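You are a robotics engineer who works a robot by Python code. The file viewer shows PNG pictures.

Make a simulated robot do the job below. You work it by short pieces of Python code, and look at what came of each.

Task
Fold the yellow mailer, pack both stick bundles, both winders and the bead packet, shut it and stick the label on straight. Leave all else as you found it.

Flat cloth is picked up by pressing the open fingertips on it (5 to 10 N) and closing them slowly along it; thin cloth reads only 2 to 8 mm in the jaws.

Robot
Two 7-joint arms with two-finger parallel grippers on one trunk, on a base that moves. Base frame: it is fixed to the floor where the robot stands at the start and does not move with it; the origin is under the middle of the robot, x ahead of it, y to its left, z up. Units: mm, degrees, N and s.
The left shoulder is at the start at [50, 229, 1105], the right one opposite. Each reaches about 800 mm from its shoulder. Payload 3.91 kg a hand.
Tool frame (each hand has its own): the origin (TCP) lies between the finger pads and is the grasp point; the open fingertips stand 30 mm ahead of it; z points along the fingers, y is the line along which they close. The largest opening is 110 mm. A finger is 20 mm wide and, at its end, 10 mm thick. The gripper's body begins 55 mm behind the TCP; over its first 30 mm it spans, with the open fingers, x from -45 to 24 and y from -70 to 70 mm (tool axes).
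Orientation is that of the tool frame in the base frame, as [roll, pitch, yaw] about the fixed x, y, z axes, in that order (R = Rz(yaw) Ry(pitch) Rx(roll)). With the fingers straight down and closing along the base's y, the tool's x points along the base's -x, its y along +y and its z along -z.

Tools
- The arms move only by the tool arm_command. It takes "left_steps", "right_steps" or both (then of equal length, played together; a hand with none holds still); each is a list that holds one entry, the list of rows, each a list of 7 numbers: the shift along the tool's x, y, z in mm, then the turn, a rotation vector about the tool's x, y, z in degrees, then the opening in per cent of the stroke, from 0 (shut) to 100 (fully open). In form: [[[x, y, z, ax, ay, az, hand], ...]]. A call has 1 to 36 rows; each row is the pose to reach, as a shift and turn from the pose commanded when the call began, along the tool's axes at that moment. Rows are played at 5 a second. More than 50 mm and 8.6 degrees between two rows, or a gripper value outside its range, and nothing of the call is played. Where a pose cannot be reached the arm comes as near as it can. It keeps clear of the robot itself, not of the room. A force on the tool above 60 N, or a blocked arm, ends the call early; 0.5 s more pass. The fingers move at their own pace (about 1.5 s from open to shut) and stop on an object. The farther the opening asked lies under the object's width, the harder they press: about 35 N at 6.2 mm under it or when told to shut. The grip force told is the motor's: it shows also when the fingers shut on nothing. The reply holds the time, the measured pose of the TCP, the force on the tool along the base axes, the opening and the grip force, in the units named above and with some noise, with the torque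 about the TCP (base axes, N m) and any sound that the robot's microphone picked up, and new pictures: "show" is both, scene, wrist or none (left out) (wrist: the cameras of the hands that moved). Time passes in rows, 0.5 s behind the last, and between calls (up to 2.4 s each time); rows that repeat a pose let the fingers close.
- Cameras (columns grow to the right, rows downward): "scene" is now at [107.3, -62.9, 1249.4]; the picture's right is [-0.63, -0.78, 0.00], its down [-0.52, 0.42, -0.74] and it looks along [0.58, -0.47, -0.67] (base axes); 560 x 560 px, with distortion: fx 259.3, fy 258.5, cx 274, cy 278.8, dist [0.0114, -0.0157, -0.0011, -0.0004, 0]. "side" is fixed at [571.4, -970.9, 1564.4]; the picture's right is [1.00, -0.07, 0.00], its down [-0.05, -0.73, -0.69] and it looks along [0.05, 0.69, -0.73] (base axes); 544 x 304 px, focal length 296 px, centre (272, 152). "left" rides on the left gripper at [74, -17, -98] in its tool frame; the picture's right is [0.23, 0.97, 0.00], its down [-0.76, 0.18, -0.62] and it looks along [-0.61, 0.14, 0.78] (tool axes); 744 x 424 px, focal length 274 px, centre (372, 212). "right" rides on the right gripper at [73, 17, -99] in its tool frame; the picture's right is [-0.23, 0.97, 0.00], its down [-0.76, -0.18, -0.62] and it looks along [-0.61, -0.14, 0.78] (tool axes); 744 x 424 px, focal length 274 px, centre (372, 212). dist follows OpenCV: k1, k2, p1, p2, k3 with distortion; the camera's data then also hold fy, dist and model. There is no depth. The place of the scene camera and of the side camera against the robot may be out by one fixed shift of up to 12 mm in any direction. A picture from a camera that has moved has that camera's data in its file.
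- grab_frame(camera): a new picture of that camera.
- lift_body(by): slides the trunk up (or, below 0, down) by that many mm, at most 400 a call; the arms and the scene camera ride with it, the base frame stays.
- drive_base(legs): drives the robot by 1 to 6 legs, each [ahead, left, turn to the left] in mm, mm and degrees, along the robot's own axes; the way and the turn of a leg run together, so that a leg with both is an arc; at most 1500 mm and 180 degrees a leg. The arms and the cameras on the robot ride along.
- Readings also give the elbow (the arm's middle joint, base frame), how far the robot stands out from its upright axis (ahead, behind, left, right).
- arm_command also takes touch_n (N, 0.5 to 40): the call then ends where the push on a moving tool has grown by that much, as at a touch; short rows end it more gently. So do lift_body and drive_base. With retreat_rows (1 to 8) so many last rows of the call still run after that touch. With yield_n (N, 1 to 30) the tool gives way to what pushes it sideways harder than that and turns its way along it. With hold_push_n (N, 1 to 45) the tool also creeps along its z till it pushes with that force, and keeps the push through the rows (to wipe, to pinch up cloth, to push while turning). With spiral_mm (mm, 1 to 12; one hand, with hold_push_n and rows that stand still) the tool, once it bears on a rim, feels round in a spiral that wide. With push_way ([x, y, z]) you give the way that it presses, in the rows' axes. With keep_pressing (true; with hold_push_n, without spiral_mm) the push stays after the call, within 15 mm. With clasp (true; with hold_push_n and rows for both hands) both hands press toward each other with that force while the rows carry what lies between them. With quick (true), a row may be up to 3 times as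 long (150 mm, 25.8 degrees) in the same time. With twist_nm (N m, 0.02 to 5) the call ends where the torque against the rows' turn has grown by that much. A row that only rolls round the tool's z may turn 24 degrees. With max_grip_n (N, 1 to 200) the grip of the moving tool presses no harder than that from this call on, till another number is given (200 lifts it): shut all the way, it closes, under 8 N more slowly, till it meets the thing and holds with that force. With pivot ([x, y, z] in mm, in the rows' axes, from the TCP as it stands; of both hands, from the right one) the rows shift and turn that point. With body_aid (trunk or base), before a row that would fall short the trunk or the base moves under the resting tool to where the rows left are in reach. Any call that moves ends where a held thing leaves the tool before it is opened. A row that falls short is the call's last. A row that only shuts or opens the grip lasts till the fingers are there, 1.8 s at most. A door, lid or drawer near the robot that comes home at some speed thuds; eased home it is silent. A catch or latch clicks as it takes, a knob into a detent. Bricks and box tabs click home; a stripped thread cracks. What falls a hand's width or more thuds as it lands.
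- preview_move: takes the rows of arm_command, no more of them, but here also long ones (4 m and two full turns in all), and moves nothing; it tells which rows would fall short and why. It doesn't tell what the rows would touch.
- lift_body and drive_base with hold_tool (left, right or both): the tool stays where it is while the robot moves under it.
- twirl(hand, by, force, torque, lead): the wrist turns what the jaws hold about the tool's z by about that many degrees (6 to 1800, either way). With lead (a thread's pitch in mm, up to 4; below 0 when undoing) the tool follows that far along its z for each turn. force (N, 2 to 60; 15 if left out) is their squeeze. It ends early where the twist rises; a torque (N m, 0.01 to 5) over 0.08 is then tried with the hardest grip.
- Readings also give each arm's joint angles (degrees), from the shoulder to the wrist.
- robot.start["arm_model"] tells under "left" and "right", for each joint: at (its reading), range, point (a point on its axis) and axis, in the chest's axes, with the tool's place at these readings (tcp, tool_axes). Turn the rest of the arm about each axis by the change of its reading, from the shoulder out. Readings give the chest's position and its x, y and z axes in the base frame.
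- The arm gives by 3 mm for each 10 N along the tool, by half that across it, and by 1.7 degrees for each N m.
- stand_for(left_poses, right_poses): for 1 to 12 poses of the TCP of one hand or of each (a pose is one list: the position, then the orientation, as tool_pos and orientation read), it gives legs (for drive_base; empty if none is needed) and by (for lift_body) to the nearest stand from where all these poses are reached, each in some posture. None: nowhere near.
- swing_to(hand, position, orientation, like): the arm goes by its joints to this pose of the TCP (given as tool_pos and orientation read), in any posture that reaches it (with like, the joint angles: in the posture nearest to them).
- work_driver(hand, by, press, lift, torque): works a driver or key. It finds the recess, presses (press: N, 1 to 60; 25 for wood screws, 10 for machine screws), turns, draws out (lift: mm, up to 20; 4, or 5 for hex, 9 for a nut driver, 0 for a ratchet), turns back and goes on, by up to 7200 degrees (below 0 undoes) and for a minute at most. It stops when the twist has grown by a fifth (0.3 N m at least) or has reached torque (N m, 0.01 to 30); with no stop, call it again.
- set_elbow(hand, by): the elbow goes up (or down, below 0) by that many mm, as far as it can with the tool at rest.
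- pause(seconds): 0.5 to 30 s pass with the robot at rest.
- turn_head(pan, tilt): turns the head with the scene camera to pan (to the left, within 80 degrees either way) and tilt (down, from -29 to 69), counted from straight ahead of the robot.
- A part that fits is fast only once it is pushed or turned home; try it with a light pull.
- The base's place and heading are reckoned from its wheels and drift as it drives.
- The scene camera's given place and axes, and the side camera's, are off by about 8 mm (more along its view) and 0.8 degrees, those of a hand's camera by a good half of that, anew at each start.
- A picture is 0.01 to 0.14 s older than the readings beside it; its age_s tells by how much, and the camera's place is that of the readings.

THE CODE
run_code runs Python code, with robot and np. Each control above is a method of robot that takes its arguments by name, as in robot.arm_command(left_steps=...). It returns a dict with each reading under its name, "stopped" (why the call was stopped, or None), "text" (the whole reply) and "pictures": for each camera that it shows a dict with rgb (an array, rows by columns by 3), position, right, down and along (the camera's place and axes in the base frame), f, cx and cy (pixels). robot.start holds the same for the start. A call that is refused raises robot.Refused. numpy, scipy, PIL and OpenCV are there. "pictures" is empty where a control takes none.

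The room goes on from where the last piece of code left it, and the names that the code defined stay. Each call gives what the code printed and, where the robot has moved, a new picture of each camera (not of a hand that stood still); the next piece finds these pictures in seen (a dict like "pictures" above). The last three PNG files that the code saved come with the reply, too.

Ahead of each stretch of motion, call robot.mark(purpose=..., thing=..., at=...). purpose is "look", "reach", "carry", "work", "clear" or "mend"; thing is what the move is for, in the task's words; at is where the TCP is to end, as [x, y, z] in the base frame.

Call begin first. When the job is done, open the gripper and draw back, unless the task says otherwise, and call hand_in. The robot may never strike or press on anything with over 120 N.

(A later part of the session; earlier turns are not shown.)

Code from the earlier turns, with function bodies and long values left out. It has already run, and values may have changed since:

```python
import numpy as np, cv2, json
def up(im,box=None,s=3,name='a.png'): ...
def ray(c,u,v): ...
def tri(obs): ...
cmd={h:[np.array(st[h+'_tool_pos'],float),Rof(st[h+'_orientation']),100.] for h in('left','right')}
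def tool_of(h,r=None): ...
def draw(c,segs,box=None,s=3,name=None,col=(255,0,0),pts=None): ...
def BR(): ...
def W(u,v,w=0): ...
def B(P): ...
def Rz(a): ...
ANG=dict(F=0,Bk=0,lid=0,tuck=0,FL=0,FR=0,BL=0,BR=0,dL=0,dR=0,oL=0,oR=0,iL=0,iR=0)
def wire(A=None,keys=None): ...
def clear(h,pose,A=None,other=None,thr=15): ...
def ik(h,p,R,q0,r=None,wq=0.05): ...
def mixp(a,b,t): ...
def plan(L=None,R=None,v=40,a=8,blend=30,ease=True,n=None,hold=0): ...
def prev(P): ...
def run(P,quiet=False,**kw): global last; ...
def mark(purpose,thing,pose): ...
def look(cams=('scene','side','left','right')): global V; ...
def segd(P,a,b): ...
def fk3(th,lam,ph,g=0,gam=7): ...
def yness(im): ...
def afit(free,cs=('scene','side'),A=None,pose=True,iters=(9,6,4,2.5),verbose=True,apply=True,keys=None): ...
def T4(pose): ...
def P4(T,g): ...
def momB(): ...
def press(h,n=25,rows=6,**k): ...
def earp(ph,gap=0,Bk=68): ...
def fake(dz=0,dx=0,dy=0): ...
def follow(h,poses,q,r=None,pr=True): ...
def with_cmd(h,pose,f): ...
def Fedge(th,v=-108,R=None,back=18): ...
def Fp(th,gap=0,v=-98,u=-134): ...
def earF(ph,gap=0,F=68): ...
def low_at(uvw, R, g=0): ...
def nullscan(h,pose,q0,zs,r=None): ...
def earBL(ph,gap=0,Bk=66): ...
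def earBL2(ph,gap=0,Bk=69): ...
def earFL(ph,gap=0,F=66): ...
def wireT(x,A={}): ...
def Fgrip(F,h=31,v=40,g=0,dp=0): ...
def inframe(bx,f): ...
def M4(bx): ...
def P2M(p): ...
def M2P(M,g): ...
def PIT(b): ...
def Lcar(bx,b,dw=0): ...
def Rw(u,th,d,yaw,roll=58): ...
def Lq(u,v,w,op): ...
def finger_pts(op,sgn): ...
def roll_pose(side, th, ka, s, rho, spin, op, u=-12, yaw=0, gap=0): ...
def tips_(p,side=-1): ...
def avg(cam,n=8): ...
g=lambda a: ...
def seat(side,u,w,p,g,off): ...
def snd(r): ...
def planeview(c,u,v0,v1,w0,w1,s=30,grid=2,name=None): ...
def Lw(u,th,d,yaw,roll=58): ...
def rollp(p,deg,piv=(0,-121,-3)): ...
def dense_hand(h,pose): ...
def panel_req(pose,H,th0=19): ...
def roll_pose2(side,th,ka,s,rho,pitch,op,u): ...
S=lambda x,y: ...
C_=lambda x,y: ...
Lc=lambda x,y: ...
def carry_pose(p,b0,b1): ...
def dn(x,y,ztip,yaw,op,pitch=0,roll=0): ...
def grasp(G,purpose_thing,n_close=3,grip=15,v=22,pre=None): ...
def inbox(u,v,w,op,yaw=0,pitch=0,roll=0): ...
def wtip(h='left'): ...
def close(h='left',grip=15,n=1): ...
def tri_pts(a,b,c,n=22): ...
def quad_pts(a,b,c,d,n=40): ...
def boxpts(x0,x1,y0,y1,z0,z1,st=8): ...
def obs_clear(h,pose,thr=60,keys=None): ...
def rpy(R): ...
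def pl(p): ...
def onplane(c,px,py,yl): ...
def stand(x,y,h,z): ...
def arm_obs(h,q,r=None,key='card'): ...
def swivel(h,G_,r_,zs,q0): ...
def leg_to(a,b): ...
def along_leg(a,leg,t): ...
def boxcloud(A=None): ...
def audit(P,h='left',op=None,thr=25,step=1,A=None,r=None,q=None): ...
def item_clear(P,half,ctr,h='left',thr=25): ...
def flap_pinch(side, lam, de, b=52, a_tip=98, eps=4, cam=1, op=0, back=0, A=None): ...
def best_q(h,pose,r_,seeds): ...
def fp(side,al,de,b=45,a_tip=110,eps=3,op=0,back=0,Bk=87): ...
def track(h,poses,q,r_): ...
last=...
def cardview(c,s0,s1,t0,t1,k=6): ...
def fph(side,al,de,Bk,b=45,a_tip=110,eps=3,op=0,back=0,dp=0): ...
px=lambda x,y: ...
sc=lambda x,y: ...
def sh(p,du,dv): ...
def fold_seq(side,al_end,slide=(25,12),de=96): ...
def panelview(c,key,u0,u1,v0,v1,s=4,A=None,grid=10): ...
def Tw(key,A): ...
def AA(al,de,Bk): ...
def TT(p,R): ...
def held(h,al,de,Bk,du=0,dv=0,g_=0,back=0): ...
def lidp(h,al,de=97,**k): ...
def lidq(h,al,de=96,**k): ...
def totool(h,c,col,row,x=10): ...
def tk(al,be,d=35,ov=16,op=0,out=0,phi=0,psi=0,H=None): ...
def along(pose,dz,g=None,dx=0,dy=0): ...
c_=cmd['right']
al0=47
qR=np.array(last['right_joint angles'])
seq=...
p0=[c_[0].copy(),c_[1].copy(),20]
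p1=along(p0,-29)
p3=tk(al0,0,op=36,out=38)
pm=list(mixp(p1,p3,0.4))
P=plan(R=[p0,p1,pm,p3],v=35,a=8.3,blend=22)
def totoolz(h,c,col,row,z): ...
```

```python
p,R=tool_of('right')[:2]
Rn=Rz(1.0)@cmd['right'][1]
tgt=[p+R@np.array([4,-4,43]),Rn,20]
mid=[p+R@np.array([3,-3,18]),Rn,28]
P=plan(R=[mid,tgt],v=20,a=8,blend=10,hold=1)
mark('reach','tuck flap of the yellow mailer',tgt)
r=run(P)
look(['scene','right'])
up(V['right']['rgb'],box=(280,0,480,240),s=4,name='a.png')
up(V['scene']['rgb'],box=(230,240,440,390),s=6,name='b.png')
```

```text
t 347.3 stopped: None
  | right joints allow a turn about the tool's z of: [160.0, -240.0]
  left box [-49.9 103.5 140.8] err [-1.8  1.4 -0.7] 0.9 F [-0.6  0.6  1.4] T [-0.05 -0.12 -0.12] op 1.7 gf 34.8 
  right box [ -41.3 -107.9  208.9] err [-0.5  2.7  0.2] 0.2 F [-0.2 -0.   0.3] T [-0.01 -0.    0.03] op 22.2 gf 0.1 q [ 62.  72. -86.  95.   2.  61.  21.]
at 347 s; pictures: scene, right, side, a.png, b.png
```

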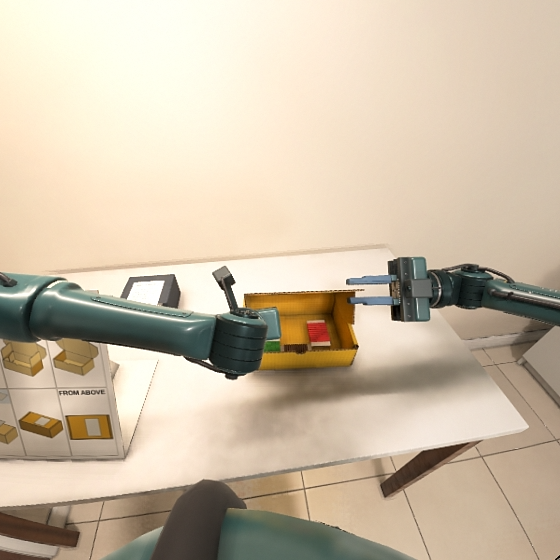

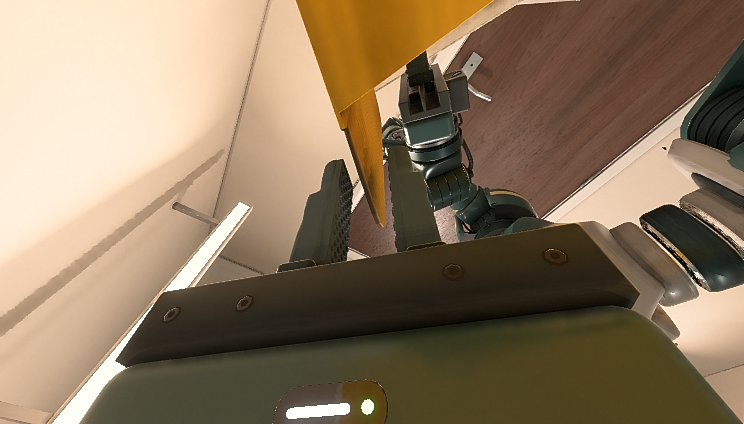

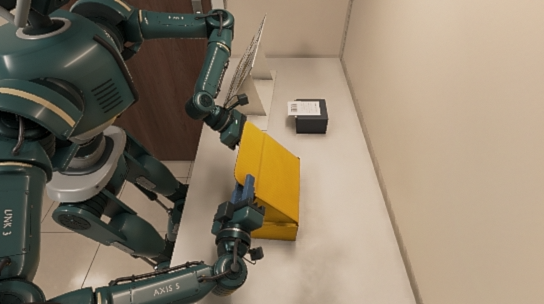

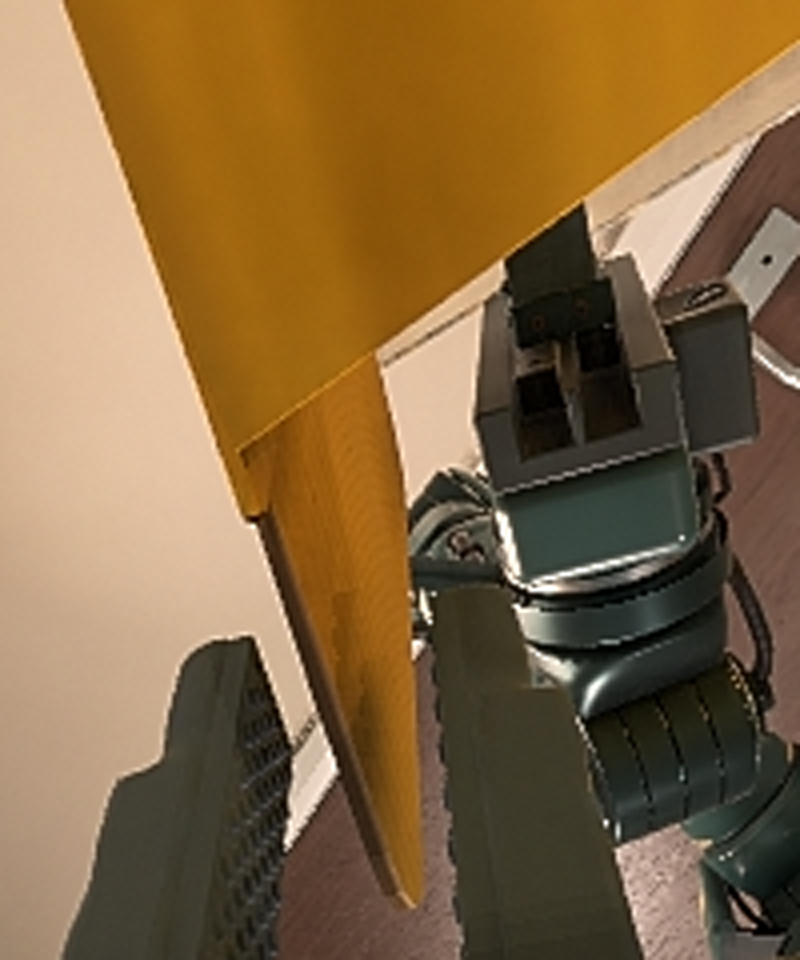

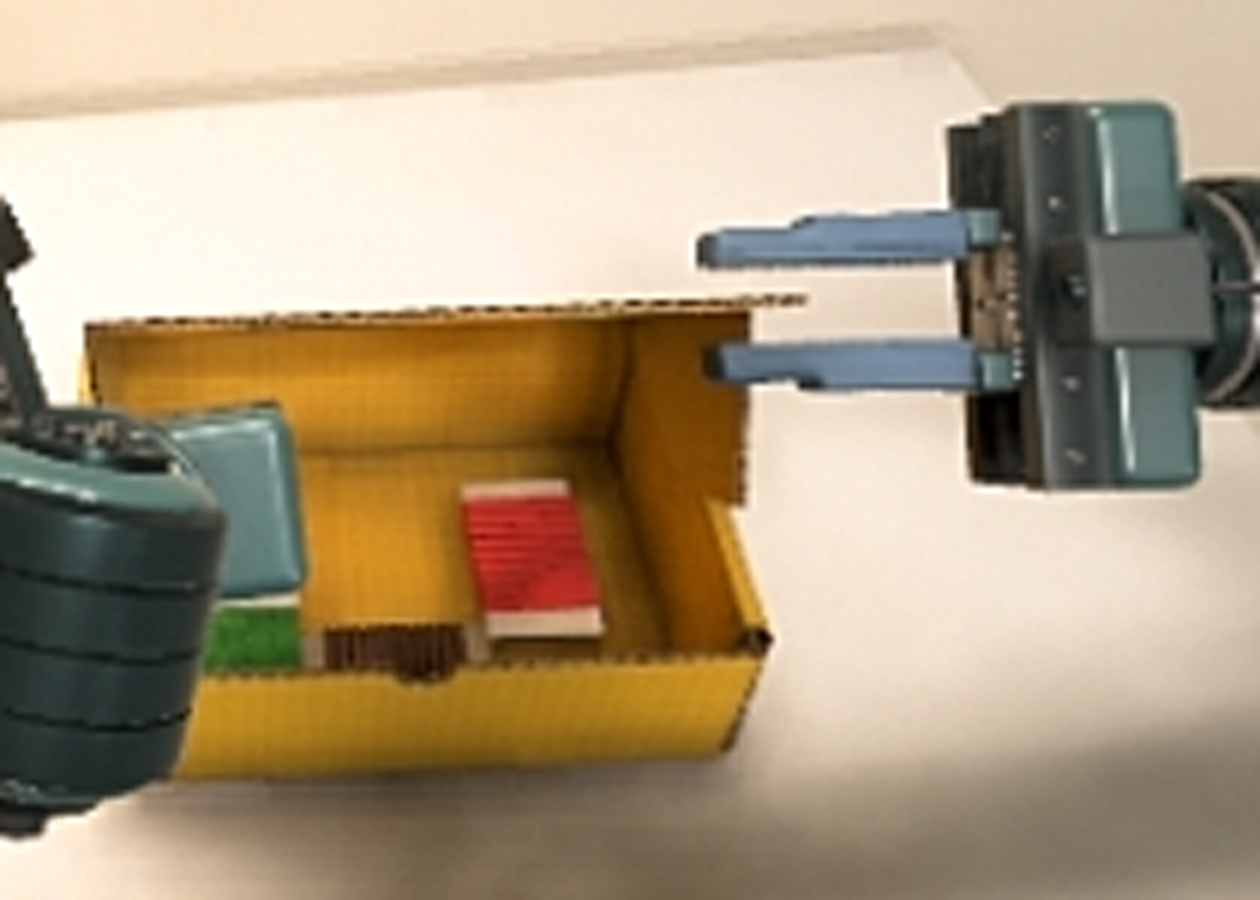

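```python
p2,R2=tool_of('right')[:2]
c2=V['right']; c1=dict(c2)
M=R@R2.T
c1['position']=p+M@(np.array(c2['position'])-p2)
for k in ('right','down','along'): c1[k]=M@np.array(c2[k])
X=tri([(c1,345.3,88.3),(c2,344.5,129.5)])
X=X[0] if isinstance(X,tuple) else X
print('crease corner tool',R2.T@(X-p2),'box',B(X))
X2=tri([(c1,320+131/6,40+207/6),(c2,280+241/4,453/4)]); X2=X2[0] if isinstance(X2,tuple) else X2
print('flap hinge end tool',R2.T@(X2-p2),'box',B(X2))
for pt in [(280+385/4,358/4),(280+585/4,203/4),(280+800/4,42/4)]:
    print([np.round(totoolz('right',c2,*pt,z),1).tolist() for z in (0,4)])
print([np.round(totoolz('right',c2,280+a/4,b/4,9),1).tolist() for a,b in [(258,518),(320,700),(370,850)]])
```

```text
crease corner tool [37.6   1.78 -6.04] box [ -16.87 -113.63  180.23]
flap hinge end tool [44.39  2.41 -8.08] box [ -12.66 -115.61  174.84]
[[47.2, 15.4, 0.0], [46.1, 15.2, 4.0]]
[[55.2, 34.5, 0.0], [54.4, 35.1, 4.0]]
[[62.1, 52.0, 0.0], [61.7, 53.3, 4.0]]
[[32.2, -2.0, 9.0], [8.6, -1.5, 9.0], [-15.6, -1.1, 9.0]]
at 347 s; pictures: none, as the robot has not moved
```

```python
s=V['scene']
def sc(a,b): return (230+a/6-0.5+0.5,240+b/6)
for nm,pt,x in [('tip up',(698,250),-10),('tip lo',(704,362),-10),('step',(800,225),-10),('tuck corner',(806,299),-18),('flap hinge end',(750,315),42),('flap far corner',(746,504),65)]:
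    print(nm,np.round(totool('right',s,*sc(*pt),x=x),1))
```

```text
tip up [-10.  -14.2  34.1]
tip lo [-10.   18.1  33.9]
step [-10.  -20.9   4.1]
tuck corner [-18.    1.    6.5]
flap hinge end [42.   3.3  2.5]
flap far corner [65.  65.5 -0.6]
at 347 s; pictures: none, as the robot has not moved
```

```python
tgt=[p2+R2@np.array([1,0,-10]),cmd['right'][1],12]
mark('reach','tuck flap of the yellow mailer',tgt)
r=run(plan(R=[tgt],n=2))
r=close('right',35)
print(cmd['right'][2], last['right_opening'], last['right_gripper_force'])
look(['scene','right','left','side'])
up(V['right']['rgb'],box=(280,0,480,240),s=4,name='a.png')
up(V['scene']['rgb'],box=(230,240,440,390),s=6,name='b.png')
```

```text
t 348.0 stopped: None
  | right joints allow a turn about the tool's z of: [160.0, -240.0]
  left box [-49.9 103.5 140.8] err [-1.8  1.4 -0.7] 0.7 F [-0.5  0.4  3. ] T [-0.04 -0.1  -0.13] op 1.7 gf 34.9 
  right box [ -41.8 -117.5  207.4] err [-1.3  0.4 -0.8] 0.2 F [ 0.5 -0.4 -0.1] T [0.01 0.   0.  ] op 13.3 gf 0.1 q [ 61.  73. -86.  94.   2.  62.  21.]
t 348.9 stopped: None
  | left_mean force: [-0.88, 0.65, 1.53]
  | right_mean force: [0.81, -0.19, 1.76]
  | right joints allow a turn about the tool's z of: [160.0, -240.0]
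  left box [-49.5 103.3 140.6] err [-1.4  1.1 -0.9] 0.6 F [-2.3  0.5  0. ] T [-0.08 -0.29 -0.18] op 1.7 gf 34.9 
  right box [ -40.6 -116.8  208.1] err [-0.1  1.1 -0.1] 0.6 F [ 1.5 -0.1  3.8] T [-0.04 -0.15 -0.02] op 1.9 gf 35.6 q [ 62.  73. -86.  94.   2.  62.  21.]
SOUND: []
0 1.9 35.6
at 349 s; pictures: scene, right, side, a.png, b.png
```

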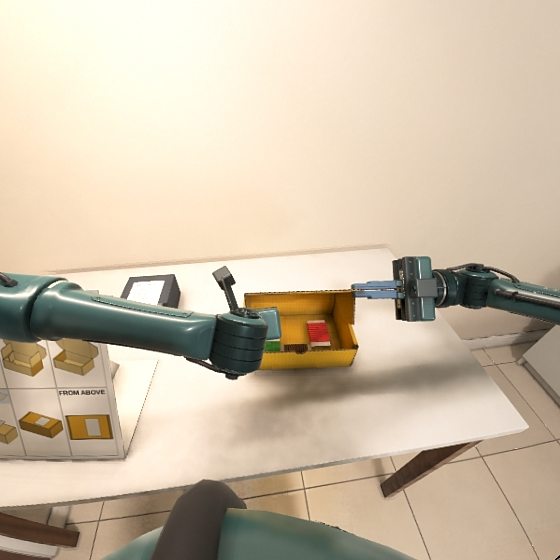

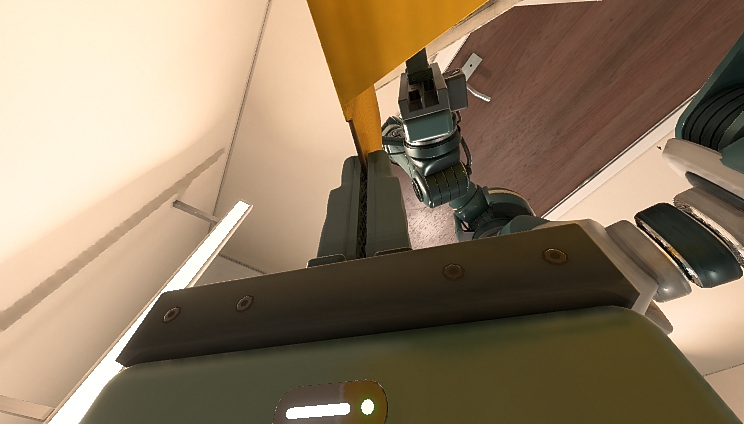

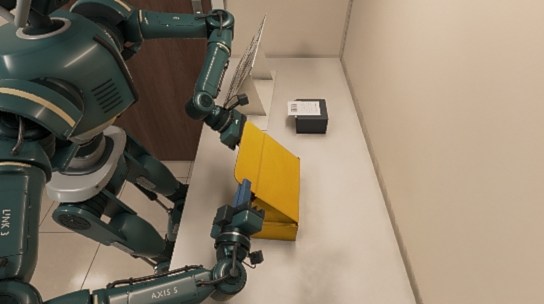

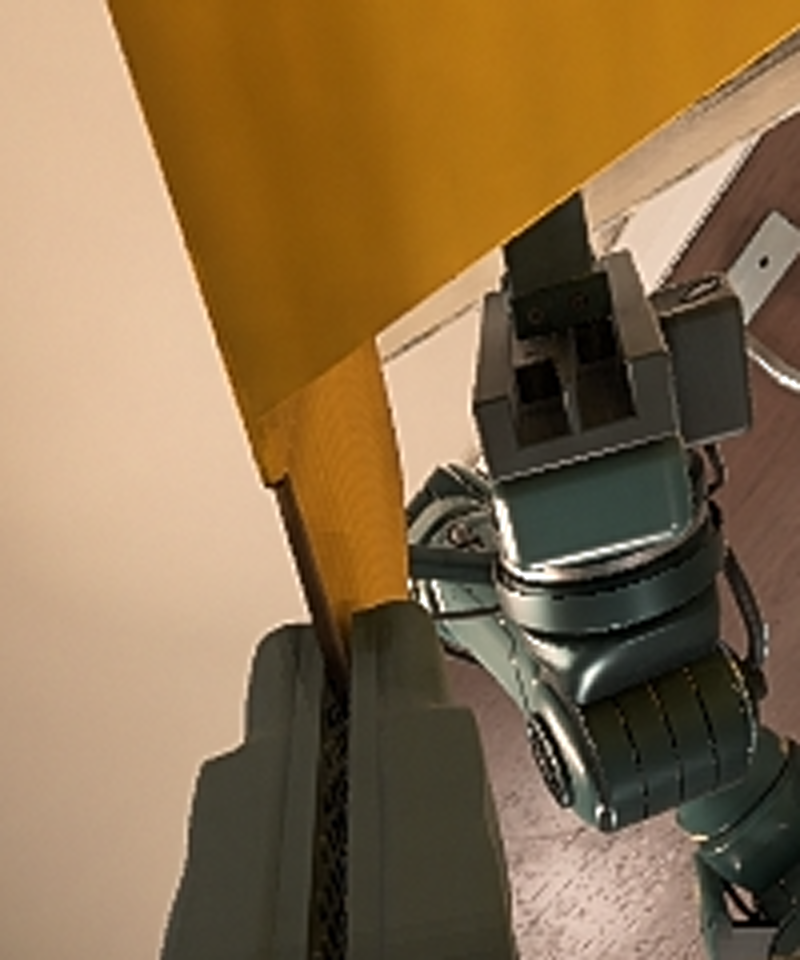

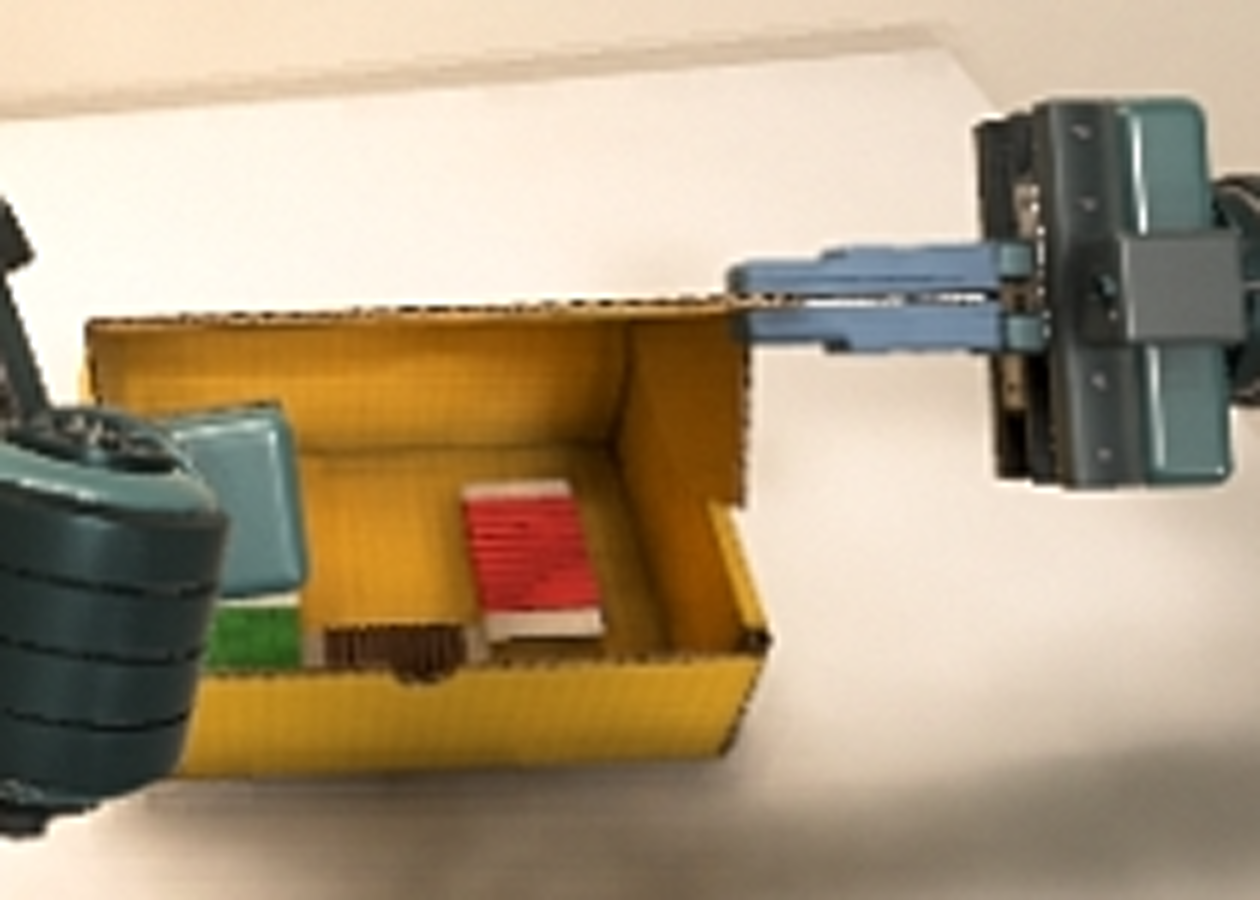

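```python
print('edge z',np.round(totool('right',V['right'],280+335/4,680/4),1))
print([np.round(totoolz('right',V['right'],280+277/4,487/4,z),1).tolist() for z in (8,11,14)])
def wallpress(u,tau,psi,spin=0,up_=0,dv=0,op=0,xc=-4):
    t=np.radians(tau); ps=np.radians(psi)
    z=np.array([np.sin(ps),-np.sin(t)*np.cos(ps),-np.cos(t)*np.cos(ps)])
    x=np.array([0,np.cos(t),-np.sin(t)])
    Rb=np.column_stack([x,np.cross(z,x),z])@Rz(spin)
    tp=np.array([xc,0,30.])
    tcp=np.array([u,119.5+dv,79.5+up_])-Rb@tp
    return [W(*tcp),BR()@Rb,op/1.1]
qL=np.array(last['left_joint angles'])
cl=cmd['left']
l0=[cl[0].copy(),cl[1].copy(),20]; l1=along(l0,-29)
for tau,psi,u in [(27,0,20),(27,15,20),(27,30,30),(35,20,30)]:
    l3=wallpress(u,tau,psi,up_=15)
    lm=list(mixp(l1,l3,0.35)); lm[0]=W(-62,180,160)
    P=plan(L=[l0,l1,lm,l3],v=35,a=8.3,blend=22)
    print('----',tau,psi,u)
    audit(P,'left',step=2)
```

```text
edge z [10.  -0.2  8.1]
[[33.8, -0.2, 8.0], [32.7, -0.7, 11.0], [31.7, -1.2, 14.0]]
---- 27 0 20
0 [ 589 -361  944] [  85   12 -106  111 -148   84  109]  elb 1171.0 [140, 127] 123 [] ['body/tuck 20', 'cam/tuck 9', 'f-1/dL 4']
2 [ 569 -352  962] [  87   14 -103  116 -144   88  111]  elb 1178.0 [147, 138] 147 [] ['body/tuck 17']
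4 [ 574 -319  959] [  85   21  -97  116 -135   86  114]  elb 1171.0 [154, 135] 142 [] ['body/tuck -5']
6 [ 579 -287  956] [  83   28  -92  114 -125   84  116]  elb 1165.0 [166, 125] 149 [] ['body/tuck 7']
8 [ 591 -293  947] [  80   27  -87  106 -116   82  120]  elb 1153.0 [159, 104] 138 [] ['body/tuck -2']
10 [ 603 -308  936] [  77   24  -83   96 -109   80  123]  elb 1138.0 [149, 80] 133 [] ['body/lid 24', 'body/tuck 13']
12 [ 617 -324  927] [  74   22  -79   86 -101   78  125]  elb 1124.0 [139, 58] 139 [] ['body/lid 20', 'body/tuck 22', 'body/dL 24']
14 [ 631 -341  919] [ 71  19 -75  75 -95  76 128]  elb 1109.0 [129, 36] 150 [] ['body/lid 19', 'body/tuck 22', 'body/dL 21']
16 [ 638 -349  915] [ 70  17 -73  70 -91  76 129]  elb 1102.0 [125, 25] 158 [] ['body/lid 16', 'body/tuck 19', 'body/dL 18']
---- 27 15 20
0 [ 589 -361  944] [  85   12 -106  111 -148   84  109]  elb 1171.0 [140, 127] 123 [] ['body/tuck 20', 'cam/tuck 9', 'f-1/dL 4']
2 [ 570 -353  962] [  87   14 -104  116 -145   88  111]  elb 1178.0 [146, 138] 147 [] ['body/tuck 18']
4 [ 575 -320  960] [  84   22  -98  117 -139   85  116]  elb 1169.0 [154, 136] 146 [] ['body/tuck -4']
6 [ 581 -288  957] [  82   30  -93  118 -132   81  120]  elb 1160.0 [169, 129] 156 [] ['body/tuck 12']
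8 [ 592 -294  948] [  79   30  -88  112 -125   78  126]  elb 1147.0 [165, 109] 145 [] ['body/tuck -2']
10 [ 605 -310  938] [  75   28  -84  104 -119   74  131]  elb 1131.0 [157, 88] 135 [] ['body/tuck 12']
12 [ 617 -325  928] [  72   27  -80   97 -114   70  136]  elb 1115.0 [149, 65] 132 [] ['body/lid 21', 'body/tuck 19']
14 [ 631 -341  920] [  68   25  -76   91 -109   66  141]  elb 1098.0 [141, 43] 132 [] ['body/lid 15', 'body/tuck 19', 'body/dL 17']
16 [ 638 -349  915] [  66   24  -74   87 -107   64  144]  elb 1089.0 [138, 33] 133 [] ['body/lid 12', 'body/tuck 16', 'body/dL 12']
---- 27 30 30
0 [ 589 -361  944] [  85   12 -106  111 -148   84  109]  elb 1171.0 [140, 127] 123 [] ['body/tuck 20', 'cam/tuck 9', 'f-1/dL 4']
2 [ 570 -351  963] [  86   14 -103  117 -145   88  112]  elb 1177.0 [147, 138] 148 [] ['body/tuck 16', 'f+1/dL 5']
4 [ 577 -316  961] [  83   24  -98  119 -142   84  119]  elb 1164.0 [157, 137] 152 [] ['body/tuck -0']
6 [ 585 -287  958] [  80   32  -93  120 -138   78  125]  elb 1153.0 [174, 130] 164 [] ['body/tuck 18']
8 [ 600 -301  947] [  76   32  -88  114 -135   73  134]  elb 1134.0 [166, 110] 148 ['cam/card 14'] ['body/tuck 2']
10 [ 615 -317  936] [  71   31  -84  108 -132   68  142]  elb 1114.0 [158, 89] 134 ['cam/card 23'] ['body/tuck 14']
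12 [ 631 -334  925] [  67   29  -80  103 -130   63  150]  elb 1093.0 [150, 69] 124 [] ['body/lid 16', 'body/tuck 18', 'body/dL 20']
14 [ 645 -348  917] [  63   27  -76   98 -129   58  158]  elb 1075.0 [144, 54] 118 [] ['body/lid 10', 'body/tuck 15', 'body/dL 10']
15 [ 648 -351  915] [  62   27  -75   97 -129   57  159]  elb 1072.0 [143, 52] 117 [] ['body/lid 9', 'body/tuck 15', 'body/dL 9']
---- 35 20 30
0 [ 589 -361  944] [  85   12 -106  111 -148   84  109]  elb 1171.0 [140, 127] 123 [] ['body/tuck 20', 'cam/tuck 9', 'f-1/dL 4']
2 [ 569 -352  963] [  86   14 -103  116 -144   88  111]  elb 1178.0 [147, 138] 148 [] ['body/tuck 16']
4 [ 575 -320  960] [  84   23  -98  118 -139   84  116]  elb 1167.0 [156, 136] 149 [] ['body/tuck -3']
6 [ 581 -289  958] [  81   32  -92  118 -132   78  121]  elb 1157.0 [174, 128] 162 [] ['body/tuck 15']
8 [ 594 -297  948] [  77   32  -87  113 -126   73  126]  elb 1142.0 [171, 106] 153 ['cam/card 15'] ['body/tuck 4']
10 [ 609 -312  937] [  73   32  -83  106 -120   67  131]  elb 1125.0 [164, 80] 145 [] ['body/tuck 21']
12 [ 624 -328  928] [  69   30  -79   99 -115   62  136]  elb 1106.0 [156, 55] 142 [] []
14 [ 639 -343  919] [  65   29  -75   92 -110   56  141]  elb 1087.0 [149, 31] 143 ['wr/card 18'] ['body/lid 24']
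16 [ 648 -351  915] [  63   28  -73   89 -107   54  144]  elb 1077.0 [145, 21] 145 ['wr/card 10'] ['body/lid 22', 'body/dL 21']
at 349 s; pictures: none, as the robot has not moved
```

```python
import io,contextlib,itertools
def quiet(f,*a,**k):
    b=io.StringIO()
    with contextlib.redirect_stdout(b): out=f(*a,**k)
    return out,b.getvalue()
print(quiet(clear,'left',wallpress(0,27,30),thr=30))
print(quiet(obs_clear,'left',wallpress(0,27,30),thr=100))
print(quiet(ik,'left',*wallpress(0,27,30)[:2],qL))
print(quiet(track,'left',[wallpress(0,27,30)],qL,last))
```

```text
(['body/lid 17', 'body/tuck 22', 'body/dL 16', 'f-1/oL -1', 'f+1/oL 3', 'f-1/sL -1', 'f+1/sL 3', 'f-1/iL 1'], '')
(['wr/card 35'], '')
((array([  57.76,   29.26,  -74.83,  103.14, -134.14,   58.23,  162.25]), np.float64(0.06122597435028385)), '')
(([array([  57.75,   29.27,  -74.83,  103.15, -134.15,   58.22,  162.27])], [np.float64(5.700183674633621e-05)]), '')
at 349 s; pictures: none, as the robot has not moved
```

```python
def tipbox(op=0):
    return np.array([[x,y,z] for x in (-10,10) for y in (-10.5-op/2,10.5+op/2) for z in (30,)]+[[x,y,2] for x in (-10,10) for y in (-15-op/2,15+op/2)])
def wallpress2(u,tau,psi,spin=0,up_=0,vin=113.5,op=0):
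    t=np.radians(tau); ps=np.radians(psi)
    z=np.array([np.sin(ps),-np.sin(t)*np.cos(ps),-np.cos(t)*np.cos(ps)])
    x=np.array([0,np.cos(t),-np.sin(t)])
    Rb=np.column_stack([x,np.cross(z,x),z])@Rz(spin)
    g=np.linspace(-1,1,21)
    pts=np.array([[10*a,(10.5+op/2)*b,30] for a in g for b in g]+[[10*a,(10.5+op/2)*b,zz] for zz in range(4,30,2) for a in g for b in (-1,1)]+[[10*a,(10.5+op/2)*b,zz] for zz in range(4,30,2) for b in g for a in (-1,1)])@Rb.T
    dv=vin-pts[:,1].min(); pts=pts+[0,dv,0]
    m=pts[:,1]<=119.5; k=np.argmin(np.where(m,pts[:,2],1e9))
    tcp=np.array([u-pts[k,0],dv,79.5+up_-pts[k,2]])
    return [W(*tcp),BR()@Rb,op/1.1]
def mind(lst,skip=('oL','sL','iL','FL','BL')):
    v=[(float(s.split()[-1]),s) for s in lst if not (s.startswith('f') and s.split()[0].split('/')[1] in skip+('dL',))]
    return min(v) if v else (99,'')
states=[dict(ANG,lid=180-87-a,tuck=b,dL=88,dR=88) for a,b in [(47,0),(47,45),(45,95),(30,100),(20,100)]]
res=[]
for tau,psi,spin,u in itertools.product((0,15,30),(30,45,60,72),(0,-30,-60,-90,30),(-30,-5)):
    ps=wallpress2(u,tau,psi,spin)
    cb=min(mind(clear('left',ps,A=A,thr=30)) for A in states)
    if cb[0]<6: continue
    co=mind(obs_clear('left',ps,thr=100))
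    seq=[mixp(l1,ps,t) for t in np.linspace(0,1,7)]
    qs,es=track('left',seq,qL,last)
    ao=arm_obs('left',qs[-1])
    print(tau,psi,spin,u,'box',cb,'obs',co,'q',np.round(qs[-1]),'err',round(max(es),1),'arm',ao)
```

```text
15 45 -30 -30 box (14.0, 'body/tuck 14') obs (72.0, 'cam/card 72') q [  29.   18.  -48.  113. -163.   77.  171.] err 20.9 arm [159, 109]
15 45 -30 -5 box (6.0, 'body/tuck 6') obs (71.0, 'cam/card 71') q [  32.   16.  -49.  108. -163.   75.  171.] err 16.9 arm [150, 97]
15 60 -30 -30 box (27.0, 'body/tuck 27') obs (82.0, 'cam/card 82') q [  26.   24.  -49.  116. -163.   63.  171.] err 55.5 arm [179, 104]
15 72 0 -30 box (9.0, 'body/tuck 9') obs (70.0, 'cam/card 70') q [  55.   30.  -80.  115. -163.   68.  171.] err 81.7 arm [151, 105]
15 72 30 -30 box (10.0, 'body/tuck 10') obs (61.0, 'cam/card 61') q [  79.   19. -109.  114. -163.   80.  171.] err 64.0 arm [138, 117]
30 30 0 -30 box (26.0, 'body/tuck 26') obs (28.0, 'wr/card 28') q [  55.   32.  -73.  108. -135.   57.  164.] err 0.0 arm [160, 72]
30 30 0 -5 box (17.0, 'body/lid 17') obs (22.0, 'wr/card 22') q [  56.   30.  -73.  103. -132.   56.  160.] err 0.0 arm [152, 58]
30 30 -30 -30 box (16.0, 'body/tuck 16') obs (26.0, 'wr/card 26') q [  30.   18.  -42.  109. -145.   75.  171.] err 0.0 arm [159, 81]
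30 30 30 -30 box (6.0, 'body/tuck 6') obs (45.0, 'wr/card 45') q [  63.   34.  -82.  108. -133.   53.  139.] err 0.0 arm [163, 72]
30 30 30 -5 box (6.0, 'body/lid 6') obs (35.0, 'wr/card 35') q [  64.   31.  -81.  102. -130.   51.  135.] err 0.0 arm [156, 57]
30 45 0 -30 box (26.0, 'body/tuck 26') obs (40.0, 'cam/card 40') q [  40.   30.  -66.  115. -163.   60.  171.] err 0.4 arm [167, 99]
30 45 0 -5 box (16.0, 'body/lid 16') obs (47.0, 'wr/card 47') q [  44.   29.  -67.  110. -160.   57.  171.] err 0.0 arm [159, 83]
30 45 -30 -30 box (28.0, 'body/tuck 28') obs (52.0, 'wr/card 52') q [  18.   15.  -39.  115. -163.   66.  171.] err 5.9 arm [187, 109]
30 45 -30 -5 box (15.0, 'body/tuck 15') obs (44.0, 'wr/card 44') q [  22.   14.  -39.  110. -163.   65.  171.] err 2.4 arm [174, 97]
30 60 0 -30 box (27.0, 'body/tuck 27') obs (50.0, 'cam/card 50') q [ -11.  -22.  -10.  115. -163.   48.   84.] err 31.4 arm [325, 124]
30 60 0 -5 box (16.0, 'body/tuck 16') obs (58.0, 'cam/card 58') q [  -6.  -22.   -9.  111. -163.   48.   85.] err 27.7 arm [301, 114]
30 60 -30 -30 box (99, '') obs (75.0, 'wr/card 75') q [ -11.  -22.  -10.  115. -163.   48.  114.] err 32.1 arm [326, 124]
30 60 -30 -5 box (15.0, 'body/tuck 15') obs (69.0, 'wr/card 69') q [  -6.  -22.   -9.  111. -163.   48.  115.] err 28.5 arm [302, 113]
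30 60 -60 -30 box (17.0, 'body/tuck 17') obs (84.0, 'body/card 84') q [ -11.  -22.  -11.  115. -163.   48.  144.] err 30.1 arm [324, 126]
30 60 -60 -5 box (6.0, 'body/tuck 6') obs (89.0, 'wr/card 89') q [  -5.  -22.   -9.  111. -163.   48.  145.] err 27.3 arm [300, 115]
30 72 0 -30 box (28.0, 'cam/table 28') obs (65.0, 'cam/card 65') q [ -17.  -22.  -14.  112. -163.   27.   80.] err 62.9 arm [354, 151]
30 72 0 -5 box (15.0, 'body/F 15') obs (70.0, 'cam/card 70') q [ -12.  -22.  -13.  108. -163.   28.   81.] err 59.3 arm [329, 140]
30 72 -90 -30 box (11.0, 'body/tuck 11') obs (82.0, 'body/card 82') q [ 102.  -10. -146.  113. -163.   85.   -1.] err 30.5 arm [195, 165]
at 349 s; pictures: none, as the robot has not moved
```

```python
l3=wallpress2(-22,30,38,8,up_=14,vin=114.5)
print(np.round(B(l3[0])),np.round(B(l3[0]+l3[1]@[0,0,30])))
l1=along(l0,-24)
la=list(mixp(l1,l3,0.12)); la[0]=W(-72,150,146); la[2]=12
lb=list(mixp(l1,l3,0.5)); lb[0]=W(-58,162,132); lb[2]=0
P=plan(L=[l0,l1,la,lb,l3],v=35,a=8.3,blend=18)
audit(P,'left',step=1,A=dict(ANG,dL=88))
print(prev(P))
```

```text
[-32. 137. 118.] [-13. 125.  98.]
0 [ 589 -361  944] [  85   12 -106  111 -148   84  109]  elb 1171.0 [140, 127] 123 [] ['body/tuck 20', 'cam/tuck 9', 'f-1/dL -3']
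1 [ 588 -360  945] [  85   12 -106  111 -147   85  109]  elb 1171.0 [141, 127] 125 [] ['body/tuck 20', 'cam/tuck 11', 'f-1/dL 2']
2 [ 572 -346  957] [  86   16 -104  117 -146   87  112]  elb 1174.0 [147, 136] 146 [] ['body/tuck 21', 'f+1/dL 1']
3 [ 572 -316  948] [  84   23 -103  121 -148   84  116]  elb 1165.0 [155, 138] 154 [] ['body/tuck 18']
4 [ 575 -309  944] [  82   26 -101  121 -147   81  120]  elb 1156.0 [158, 135] 155 [] ['body/tuck 11']
5 [ 577 -308  941] [  80   28  -99  120 -147   79  124]  elb 1148.0 [160, 131] 153 [] ['body/tuck 10']
6 [ 580 -307  937] [  78   30  -97  120 -146   76  128]  elb 1139.0 [162, 126] 152 [] ['body/tuck 14']
7 [ 583 -306  934] [  75   32  -94  119 -145   73  132]  elb 1130.0 [165, 122] 153 [] ['body/tuck 17']
8 [ 586 -307  931] [  73   33  -92  119 -145   71  137]  elb 1122.0 [167, 116] 153 ['cam/card 19'] ['body/tuck 16']
9 [ 589 -312  929] [  71   33  -90  117 -144   68  142]  elb 1112.0 [166, 111] 151 ['cam/card 15'] ['body/tuck 10']
10 [ 592 -318  927] [  68   34  -87  116 -144   66  147]  elb 1103.0 [165, 106] 149 ['cam/card 15'] ['body/tuck 3']
11 [ 595 -324  925] [  66   34  -85  115 -145   63  152]  elb 1092.0 [164, 100] 147 ['cam/card 18'] ['body/tuck 8']
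12 [ 598 -330  923] [  63   34  -83  114 -145   61  157]  elb 1082.0 [163, 95] 146 ['cam/card 23'] ['body/tuck 15']
13 [ 602 -335  922] [  60   34  -80  113 -146   58  162]  elb 1071.0 [163, 90] 145 [] ['body/tuck 20']
14 [ 604 -339  921] [  58   33  -78  112 -146   57  166]  elb 1063.0 [162, 87] 144 [] ['body/tuck 23']
15 [ 605 -341  920] [  57   33  -78  112 -147   56  167]  elb 1059.0 [162, 86] 144 [] ['body/tuck 24']
16 rows: every row is in reach
every row is in reach
at 349 s; pictures: scene, side
```

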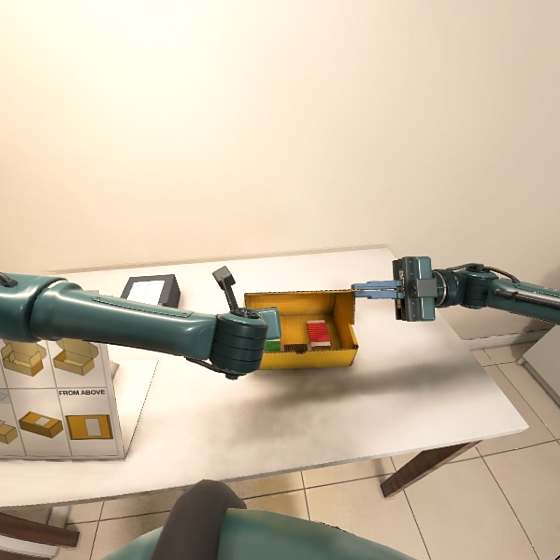

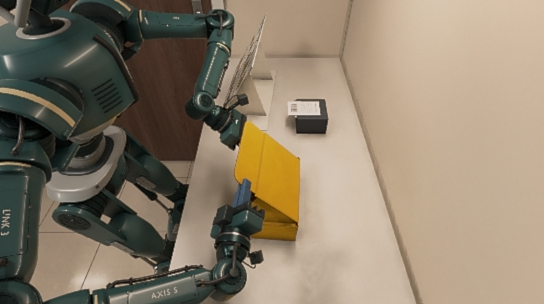

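```python
from scipy.spatial.transform import Rotation as Rot
import time
A_=dict(ANG,dL=88)
l1=along(l0,-29)
def mk(xv):
    a=list(mixp(l1,l3,0.2)); a[0]=W(*xv[0:3]); a[1]=Rot.from_rotvec(np.radians(xv[3:6])).as_matrix()@a[1]; a[2]=8
    b=list(mixp(l1,l3,0.62)); b[0]=W(*xv[6:9]); b[1]=Rot.from_rotvec(np.radians(xv[9:12])).as_matrix()@b[1]; b[2]=0
    return [l1,a,b,l3]
def score(xv):
    w=mk(xv); cb=99;co=99;L=0
    for i in range(3):
        L+=np.linalg.norm(w[i+1][0]-w[i][0])+3*np.degrees(np.linalg.norm(Rot.from_matrix(w[i+1][1]@w[i][1].T).as_rotvec()))
        for t in (.25,.5,.75,1):
            ps=mixp(w[i],w[i+1],t)
            c=[float(s.split()[-1])+(8 if s.startswith('f') else 0) for s in clear('left',ps,A=A_,thr=30)]
            cb=min([cb]+c)
            co=min([co]+[float(s.split()[-1]) for s in obs_clear('left',ps,thr=45,keys=['card'])])
    return min(cb-18,0)+min(co-32,0)*0.7-L*0.02,cb,co,L
x0=np.array([-72,150,135,0,0,0,-50,158,122,0,0,0.])
t0=time.time(); best=score(x0); print(best,time.time()-t0)
rng=np.random.default_rng(0); it=0
while time.time()-t0<50:
    it+=1
    x1=x0+rng.normal(size=12)*np.array([6,5,6,3,3,3]*2)*(rng.random(12)<0.45)
    s=score(x1)
    if s[0]>best[0]: best=s;x0=x1
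print(it,best,np.round(x0))
P=plan(L=[l0]+mk(x0),v=35,a=8.3,blend=14)
audit(P,'left',step=1,A=A_,thr=32)
```

```text
(np.float64(-33.70840751451044), 5.0, 14.0, np.float64(405.420375725522)) 0.13092255592346191
382 (np.float64(-9.438568018892434), 18.0, 33.0, np.float64(471.92840094462167)) [-90. 129. 151.   6.  -1.  -8. -34. 154.  85. -13.  -7.  -2.]
0 [ 589 -361  944] [  85   12 -106  111 -148   84  109]  elb 1171.0 [140, 127] 123 [] ['body/tuck 20', 'cam/tuck 9', 'f-1/dL -3']
1 [ 588 -360  945] [  85   12 -106  111 -147   85  109]  elb 1171.0 [141, 127] 125 [] ['body/tuck 20', 'cam/tuck 11', 'f-1/dL 2']
2 [ 566 -354  961] [  86   14 -104  117 -145   88  111]  elb 1178.0 [146, 139] 151 [] ['body/tuck 23']
3 [ 553 -333  953] [  84   20 -103  122 -146   85  115]  elb 1168.0 [151, 143] 164 [] ['body/tuck 30']
4 [ 556 -329  944] [  82   24 -101  122 -147   80  118]  elb 1155.0 [154, 140] 163 [] ['body/tuck 24']
5 [ 564 -328  936] [  79   27 -100  122 -150   76  122]  elb 1141.0 [156, 133] 158 [] ['body/tuck 18']
6 [ 571 -328  927] [  75   29  -98  120 -152   71  127]  elb 1128.0 [159, 125] 155 [] ['body/tuck 14']
7 [ 579 -327  919] [  72   32  -97  119 -154   66  131]  elb 1115.0 [162, 117] 154 [] ['body/tuck 20']
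8 [ 587 -327  911] [  69   34  -95  117 -157   61  136]  elb 1101.0 [165, 107] 155 ['cam/card 31'] ['body/tuck 27']
9 [ 595 -326  903] [  65   35  -92  116 -160   56  140]  elb 1088.0 [168, 96] 158 [] []
10 [ 603 -325  895] [  61   36  -90  113 -162   51  146]  elb 1074.0 [172, 85] 163 [] []
11 [ 609 -326  892] [  58   37  -87  112 -163   48  150]  elb 1064.0 [173, 78] 165 [] ['body/tuck 31']
12 [ 608 -330  899] [  58   36  -85  112 -159   50  154]  elb 1063.0 [170, 81] 158 [] ['body/lid 26', 'body/tuck 20', 'body/dL 31']
13 [ 607 -333  906] [  58   35  -82  112 -154   52  159]  elb 1062.0 [167, 83] 152 [] ['body/lid 25', 'body/tuck 20', 'body/dL 31']
14 [ 606 -337  913] [  58   34  -80  112 -151   54  163]  elb 1061.0 [165, 85] 148 [] ['body/lid 28', 'body/tuck 23']
15 [ 606 -340  918] [  57   34  -78  112 -148   55  166]  elb 1060.0 [163, 86] 145 [] ['body/lid 30', 'body/tuck 24']
16 [ 605 -341  920] [  57   33  -78  112 -147   56  167]  elb 1059.0 [162, 86] 144 [] ['body/lid 30', 'body/tuck 24']
at 349 s; pictures: none, as the robot has not moved
```

```python
x_dip=x0.copy()
l3=wallpress2(-22,30,38,8,up_=10,vin=114.5)
def mk(xv):
    a=list(mixp(l1,l3,0.2)); a[0]=W(*xv[0:3]); a[1]=Rot.from_rotvec(np.radians(xv[3:6])).as_matrix()@a[1]; a[2]=8
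    b=list(mixp(l1,l3,0.75)); b[0]=W(*xv[6:9]); b[1]=Rot.from_rotvec(np.radians(xv[9:12])).as_matrix()@b[1]; b[2]=0
    return [l1,a,b,l3]
x0=np.array([-105,118,155,0,0,0,-85,135,128,0,0,0.])
t0=time.time(); best=score(x0); print(best)
rng=np.random.default_rng(1); it=0
while time.time()-t0<50:
    it+=1
    x1=x0+rng.normal(size=12)*np.array([6,4,5,3,3,3]*2)*(rng.random(12)<0.45)
    if x1[8]<112: continue
    s=score(x1)
    if s[0]>best[0]: best=s;x0=x1
print(it,best,np.round(x0))
P=plan(L=[l0]+mk(x0),v=35,a=8.3,blend=14)
audit(P,'left',step=1,A=A_,thr=36)
```

```text
(np.float64(-18.25753751434434), 9.0, 31.0, np.float64(427.876875717217))
393 (np.float64(-8.527584433888524), 18.0, 32.0, np.float64(426.3792216944262)) [-88. 118. 145.   5.  -2.  -5. -82. 141. 125.  -8.  -8.  12.]
0 [ 589 -361  944] [  85   12 -106  111 -148   84  109]  elb 1171.0 [140, 127] 123 [] ['body/tuck 20', 'cam/tuck 9', 'cyl/tuck 35']
1 [ 588 -360  945] [  85   12 -106  111 -147   85  109]  elb 1171.0 [141, 127] 125 [] ['body/tuck 20', 'cam/tuck 11', 'f-1/dL 2']
2 [ 565 -355  960] [  86   13 -104  117 -146   88  112]  elb 1176.0 [145, 138] 151 [] ['body/tuck 23']
3 [ 555 -344  950] [  83   17 -103  120 -147   87  117]  elb 1162.0 [143, 138] 159 [] ['body/tuck 28']
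4 [ 552 -339  945] [  81   20 -102  122 -149   86  123]  elb 1149.0 [143, 138] 162 [] ['body/tuck 26']
5 [ 553 -337  943] [  78   22 -100  122 -151   84  128]  elb 1138.0 [144, 137] 163 [] ['body/tuck 21']
6 [ 554 -336  941] [  76   24  -98  123 -153   83  134]  elb 1126.0 [144, 136] 165 [] ['body/tuck 17']
7 [ 555 -334  939] [  73   26  -96  123 -156   82  139]  elb 1115.0 [145, 135] 167 [] ['body/tuck 16']
8 [ 556 -333  937] [  70   27  -94  124 -158   80  145]  elb 1103.0 [147, 135] 169 [] ['body/tuck 22']
9 [ 557 -331  935] [  67   29  -93  124 -161   79  151]  elb 1092.0 [149, 134] 171 [] ['body/tuck 26']
10 [ 558 -329  934] [  65   30  -91  124 -163   77  157]  elb 1082.0 [152, 134] 174 [] ['body/tuck 29']
11 [ 560 -327  932] [  71   31  -99  125 -163   74  171] E1 elb 1110.0 [158, 135] 177 [] ['body/tuck 29']
12 [ 561 -325  930] [  64   32  -91  124 -163   74  171] E8 elb 1083.0 [159, 133] 176 [] ['body/tuck 27']
13 [ 570 -327  927] [  58   33  -84  122 -163   70  171] E5 elb 1059.0 [161, 125] 170 [] ['body/tuck 20']
14 [ 588 -334  921] [  57   34  -81  118 -157   62  171]  elb 1059.0 [163, 107] 155 ['cam/card 32'] ['body/tuck 20']
15 [ 600 -339  918] [  58   34  -80  114 -150   57  169]  elb 1061.0 [163, 92] 146 [] ['body/lid 32', 'body/tuck 23']
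16 [ 605 -341  916] [  58   33  -79  112 -147   55  168]  elb 1062.0 [162, 84] 144 [] ['body/lid 28', 'body/tuck 24', 'body/dL 33']
at 349 s; pictures: none, as the robot has not moved
```

```python
def mk(xv):
    l3=wallpress2(xv[12],xv[13],xv[14],xv[15],up_=10,vin=114.5)
    a=list(mixp(l1,l3,0.2)); a[0]=W(*xv[0:3]); a[1]=Rot.from_rotvec(np.radians(xv[3:6])).as_matrix()@a[1]; a[2]=8
    b=list(mixp(l1,l3,0.75)); b[0]=W(*xv[6:9]); b[1]=Rot.from_rotvec(np.radians(xv[9:12])).as_matrix()@b[1]; b[2]=0
    return [l1,a,b,l3]
def score(xv):
    w=mk(xv); cb=99;co=99;L=0; seq=[]
    for i in range(3):
        L+=np.linalg.norm(w[i+1][0]-w[i][0])+3*np.degrees(np.linalg.norm(Rot.from_matrix(w[i+1][1]@w[i][1].T).as_rotvec()))
        for t in (.25,.5,.75,1):
            ps=mixp(w[i],w[i+1],t); seq.append(ps)
            c=[float(s.split()[-1])+(8 if s.startswith('f') else 0) for s in clear('left',ps,A=A_,thr=30) if not(i==2 and t>.6 and s.startswith('f'))]
            cb=min([cb]+c)
            co=min([co]+[float(s.split()[-1]) for s in obs_clear('left',ps,thr=45,keys=['card'])])
    qs,es=track('left',seq,qL,last); qs=np.array(qs)
    jm=min((qs[:,4]+163).min(),(171-qs[:,6]).min())
    ao=arm_obs('left',qs[-1])[1]
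    return min(cb-17,0)+min(co-30,0)*0.7-L*0.02+min(jm-5,0)*2-max(es)+min(ao-86,0)*0.7,cb,co,L,jm,ao
x0=np.array([-88,118,145,5,-2,-5,-72,143,125,-4,0,6,-28,28,36,10.])
t0=time.time(); best=score(x0); print(best,time.time()-t0)
rng=np.random.default_rng(2); it=0
while time.time()-t0<100:
    it+=1
    x1=x0+rng.normal(size=16)*np.array([5,4,5,3,3,3]*2+[2,2,2,3])*(rng.random(16)<0.35)
    if x1[8]<110 or x1[12]<-32 or x1[13]>31: continue
    s=score(x1)
    if s[0]>best[0]: best=s;x0=x1
print(it,best,np.round(x0))
P=plan(L=[l0]+mk(x0),v=35,a=8.3,blend=14)
audit(P,'left',step=1,A=A_,thr=36)
```

```text
(np.float64(-17.78586418476011), 7.0, 30.0, np.float64(388.93669374155184), np.float64(7.4332913720167255), 87) 0.5976588726043701
229 (np.float64(-9.629528074046691), 17.0, 29.0, np.float64(419.46336080467375), np.float64(4.735493907858142), 95) [-93. 123. 123.   8.  -4.   8. -80. 136. 139. -16.   3.   8. -31.  28.
  39.  11.]
0 [ 589 -361  944] [  85   12 -106  111 -148   84  109]  elb 1171.0 [140, 127] 123 [] ['body/tuck 20', 'cam/tuck 9', 'cyl/tuck 35']
1 [ 587 -360  946] [  85   12 -106  111 -147   85  109]  elb 1171.0 [141, 128] 126 [] ['body/tuck 20', 'cam/tuck 12', 'f-1/dL 2']
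2 [ 565 -353  957] [  86   12 -105  116 -146   91  113]  elb 1173.0 [142, 136] 151 [] ['body/tuck 25', 'cam/tuck 35']
3 [ 556 -340  941] [  82   12 -105  116 -148   95  121]  elb 1154.0 [132, 130] 154 [] ['body/tuck 35']
4 [ 548 -329  926] [  79   12 -104  116 -150   98  128]  elb 1137.0 [127, 126] 157 [] []
5 [ 549 -328  926] [  77   15 -102  118 -150   96  132]  elb 1129.0 [129, 127] 155 [] ['body/tuck 33']
6 [ 550 -329  927] [  75   18  -99  119 -150   92  136]  elb 1122.0 [132, 128] 154 [] ['body/tuck 23']
7 [ 551 -330  929] [  73   22  -96  120 -150   89  140]  elb 1114.0 [136, 129] 155 [] ['body/tuck 16']
8 [ 552 -330  930] [  71   24  -93  121 -151   85  144]  elb 1106.0 [141, 131] 157 [] ['body/tuck 16']
9 [ 554 -331  932] [  69   27  -90  122 -151   81  148]  elb 1098.0 [147, 131] 161 [] ['body/tuck 19']
10 [ 555 -332  935] [  66   30  -88  123 -152   76  153]  elb 1089.0 [153, 131] 165 [] ['body/tuck 19']
11 [ 556 -332  937] [  63   32  -85  124 -153   72  157]  elb 1081.0 [159, 131] 170 [] ['body/tuck 18']
12 [ 558 -333  940] [  60   35  -83  124 -154   67  162]  elb 1072.0 [166, 130] 176 [] ['body/tuck 18']
13 [ 568 -335  936] [  57   36  -80  122 -154   62  166]  elb 1062.0 [170, 121] 173 ['cam/card 29'] ['body/tuck 20']
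14 [ 588 -338  923] [  57   34  -79  117 -152   60  166]  elb 1059.0 [164, 102] 153 ['cam/card 33'] ['body/tuck 18']
15 [ 596 -340  917] [  57   33  -79  114 -150   59  166]  elb 1058.0 [161, 95] 146 [] ['body/lid 31', 'body/tuck 18']
at 349 s; pictures: none, as the robot has not moved
```

```python
x0[2]=128; x0[8]=134
print(score(x0))
w=mk(x0); LP=x0[12:].copy()
P=plan(L=[l0]+w,v=32,a=8.3,blend=16)
audit(P,'left',step=2,A=A_,thr=30)
mark('reach','left wall of the yellow mailer',w[-1])
r=run(P)
look(['scene','side','left','right'])
draw(V['left'],wire(A_),s=2,name='left.png')
draw(V['side'],wire(A_),box=(200,100,330,260),s=6,name='side.png')
draw(V['scene'],wire(A_),box=(200,240,410,390),s=6,name='b.png')
```

```text
(np.float64(-9.596047730951597), 17.0, 29.0, np.float64(408.81360188789574), np.float64(4.645945558882659), 95)
0 [ 589 -361  944] [  85   12 -106  111 -148   84  109]  elb 1171.0 [140, 127] 123 [] ['body/tuck 20', 'cam/tuck 9', 'f-1/dL -3']
2 [ 565 -354  958] [  86   12 -104  116 -146   91  113]  elb 1174.0 [142, 136] 151 [] ['body/tuck 24']
4 [ 549 -329  931] [  79   12 -104  117 -149   99  128]  elb 1140.0 [128, 127] 157 [] []
6 [ 550 -329  930] [  76   18  -98  119 -150   92  136]  elb 1123.0 [132, 129] 154 [] ['body/tuck 22']
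8 [ 552 -330  931] [  71   24  -93  121 -151   85  144]  elb 1106.0 [141, 131] 157 [] ['body/tuck 16']
10 [ 555 -332  933] [  66   30  -88  123 -152   76  153]  elb 1088.0 [153, 131] 164 [] ['body/tuck 20']
12 [ 558 -333  936] [  60   35  -83  124 -155   67  162]  elb 1070.0 [166, 129] 175 [] ['body/tuck 18']
14 [ 588 -338  922] [  57   34  -79  116 -152   60  166]  elb 1059.0 [164, 102] 153 [] ['body/tuck 18']
15 [ 596 -340  917] [  57   33  -79  114 -150   59  166]  elb 1058.0 [161, 95] 146 [] ['body/tuck 18']
t 353.0 stopped: None
  | left joints allow a turn about the tool's z of: [360.0, -50.0]
  left box [-41.2 136.1 116.2] err [0.3 0.3 1.1] 0.1 F [-0.4  0.7 -0.5] T [0.   0.03 0.  ] op 0.0 gf 27.0 q [  49.   31.  -70.  114. -152.   63.  159.]
  right box [ -41.9 -116.8  206.2] err [-1.4  1.2 -2. ] 0.3 F [-0.6  0.7  2.1] T [-0.13 -0.02  0.02] op 1.9 gf 34.6
at 353 s; pictures: scene, left, side, left.png, side.png, b.png
```

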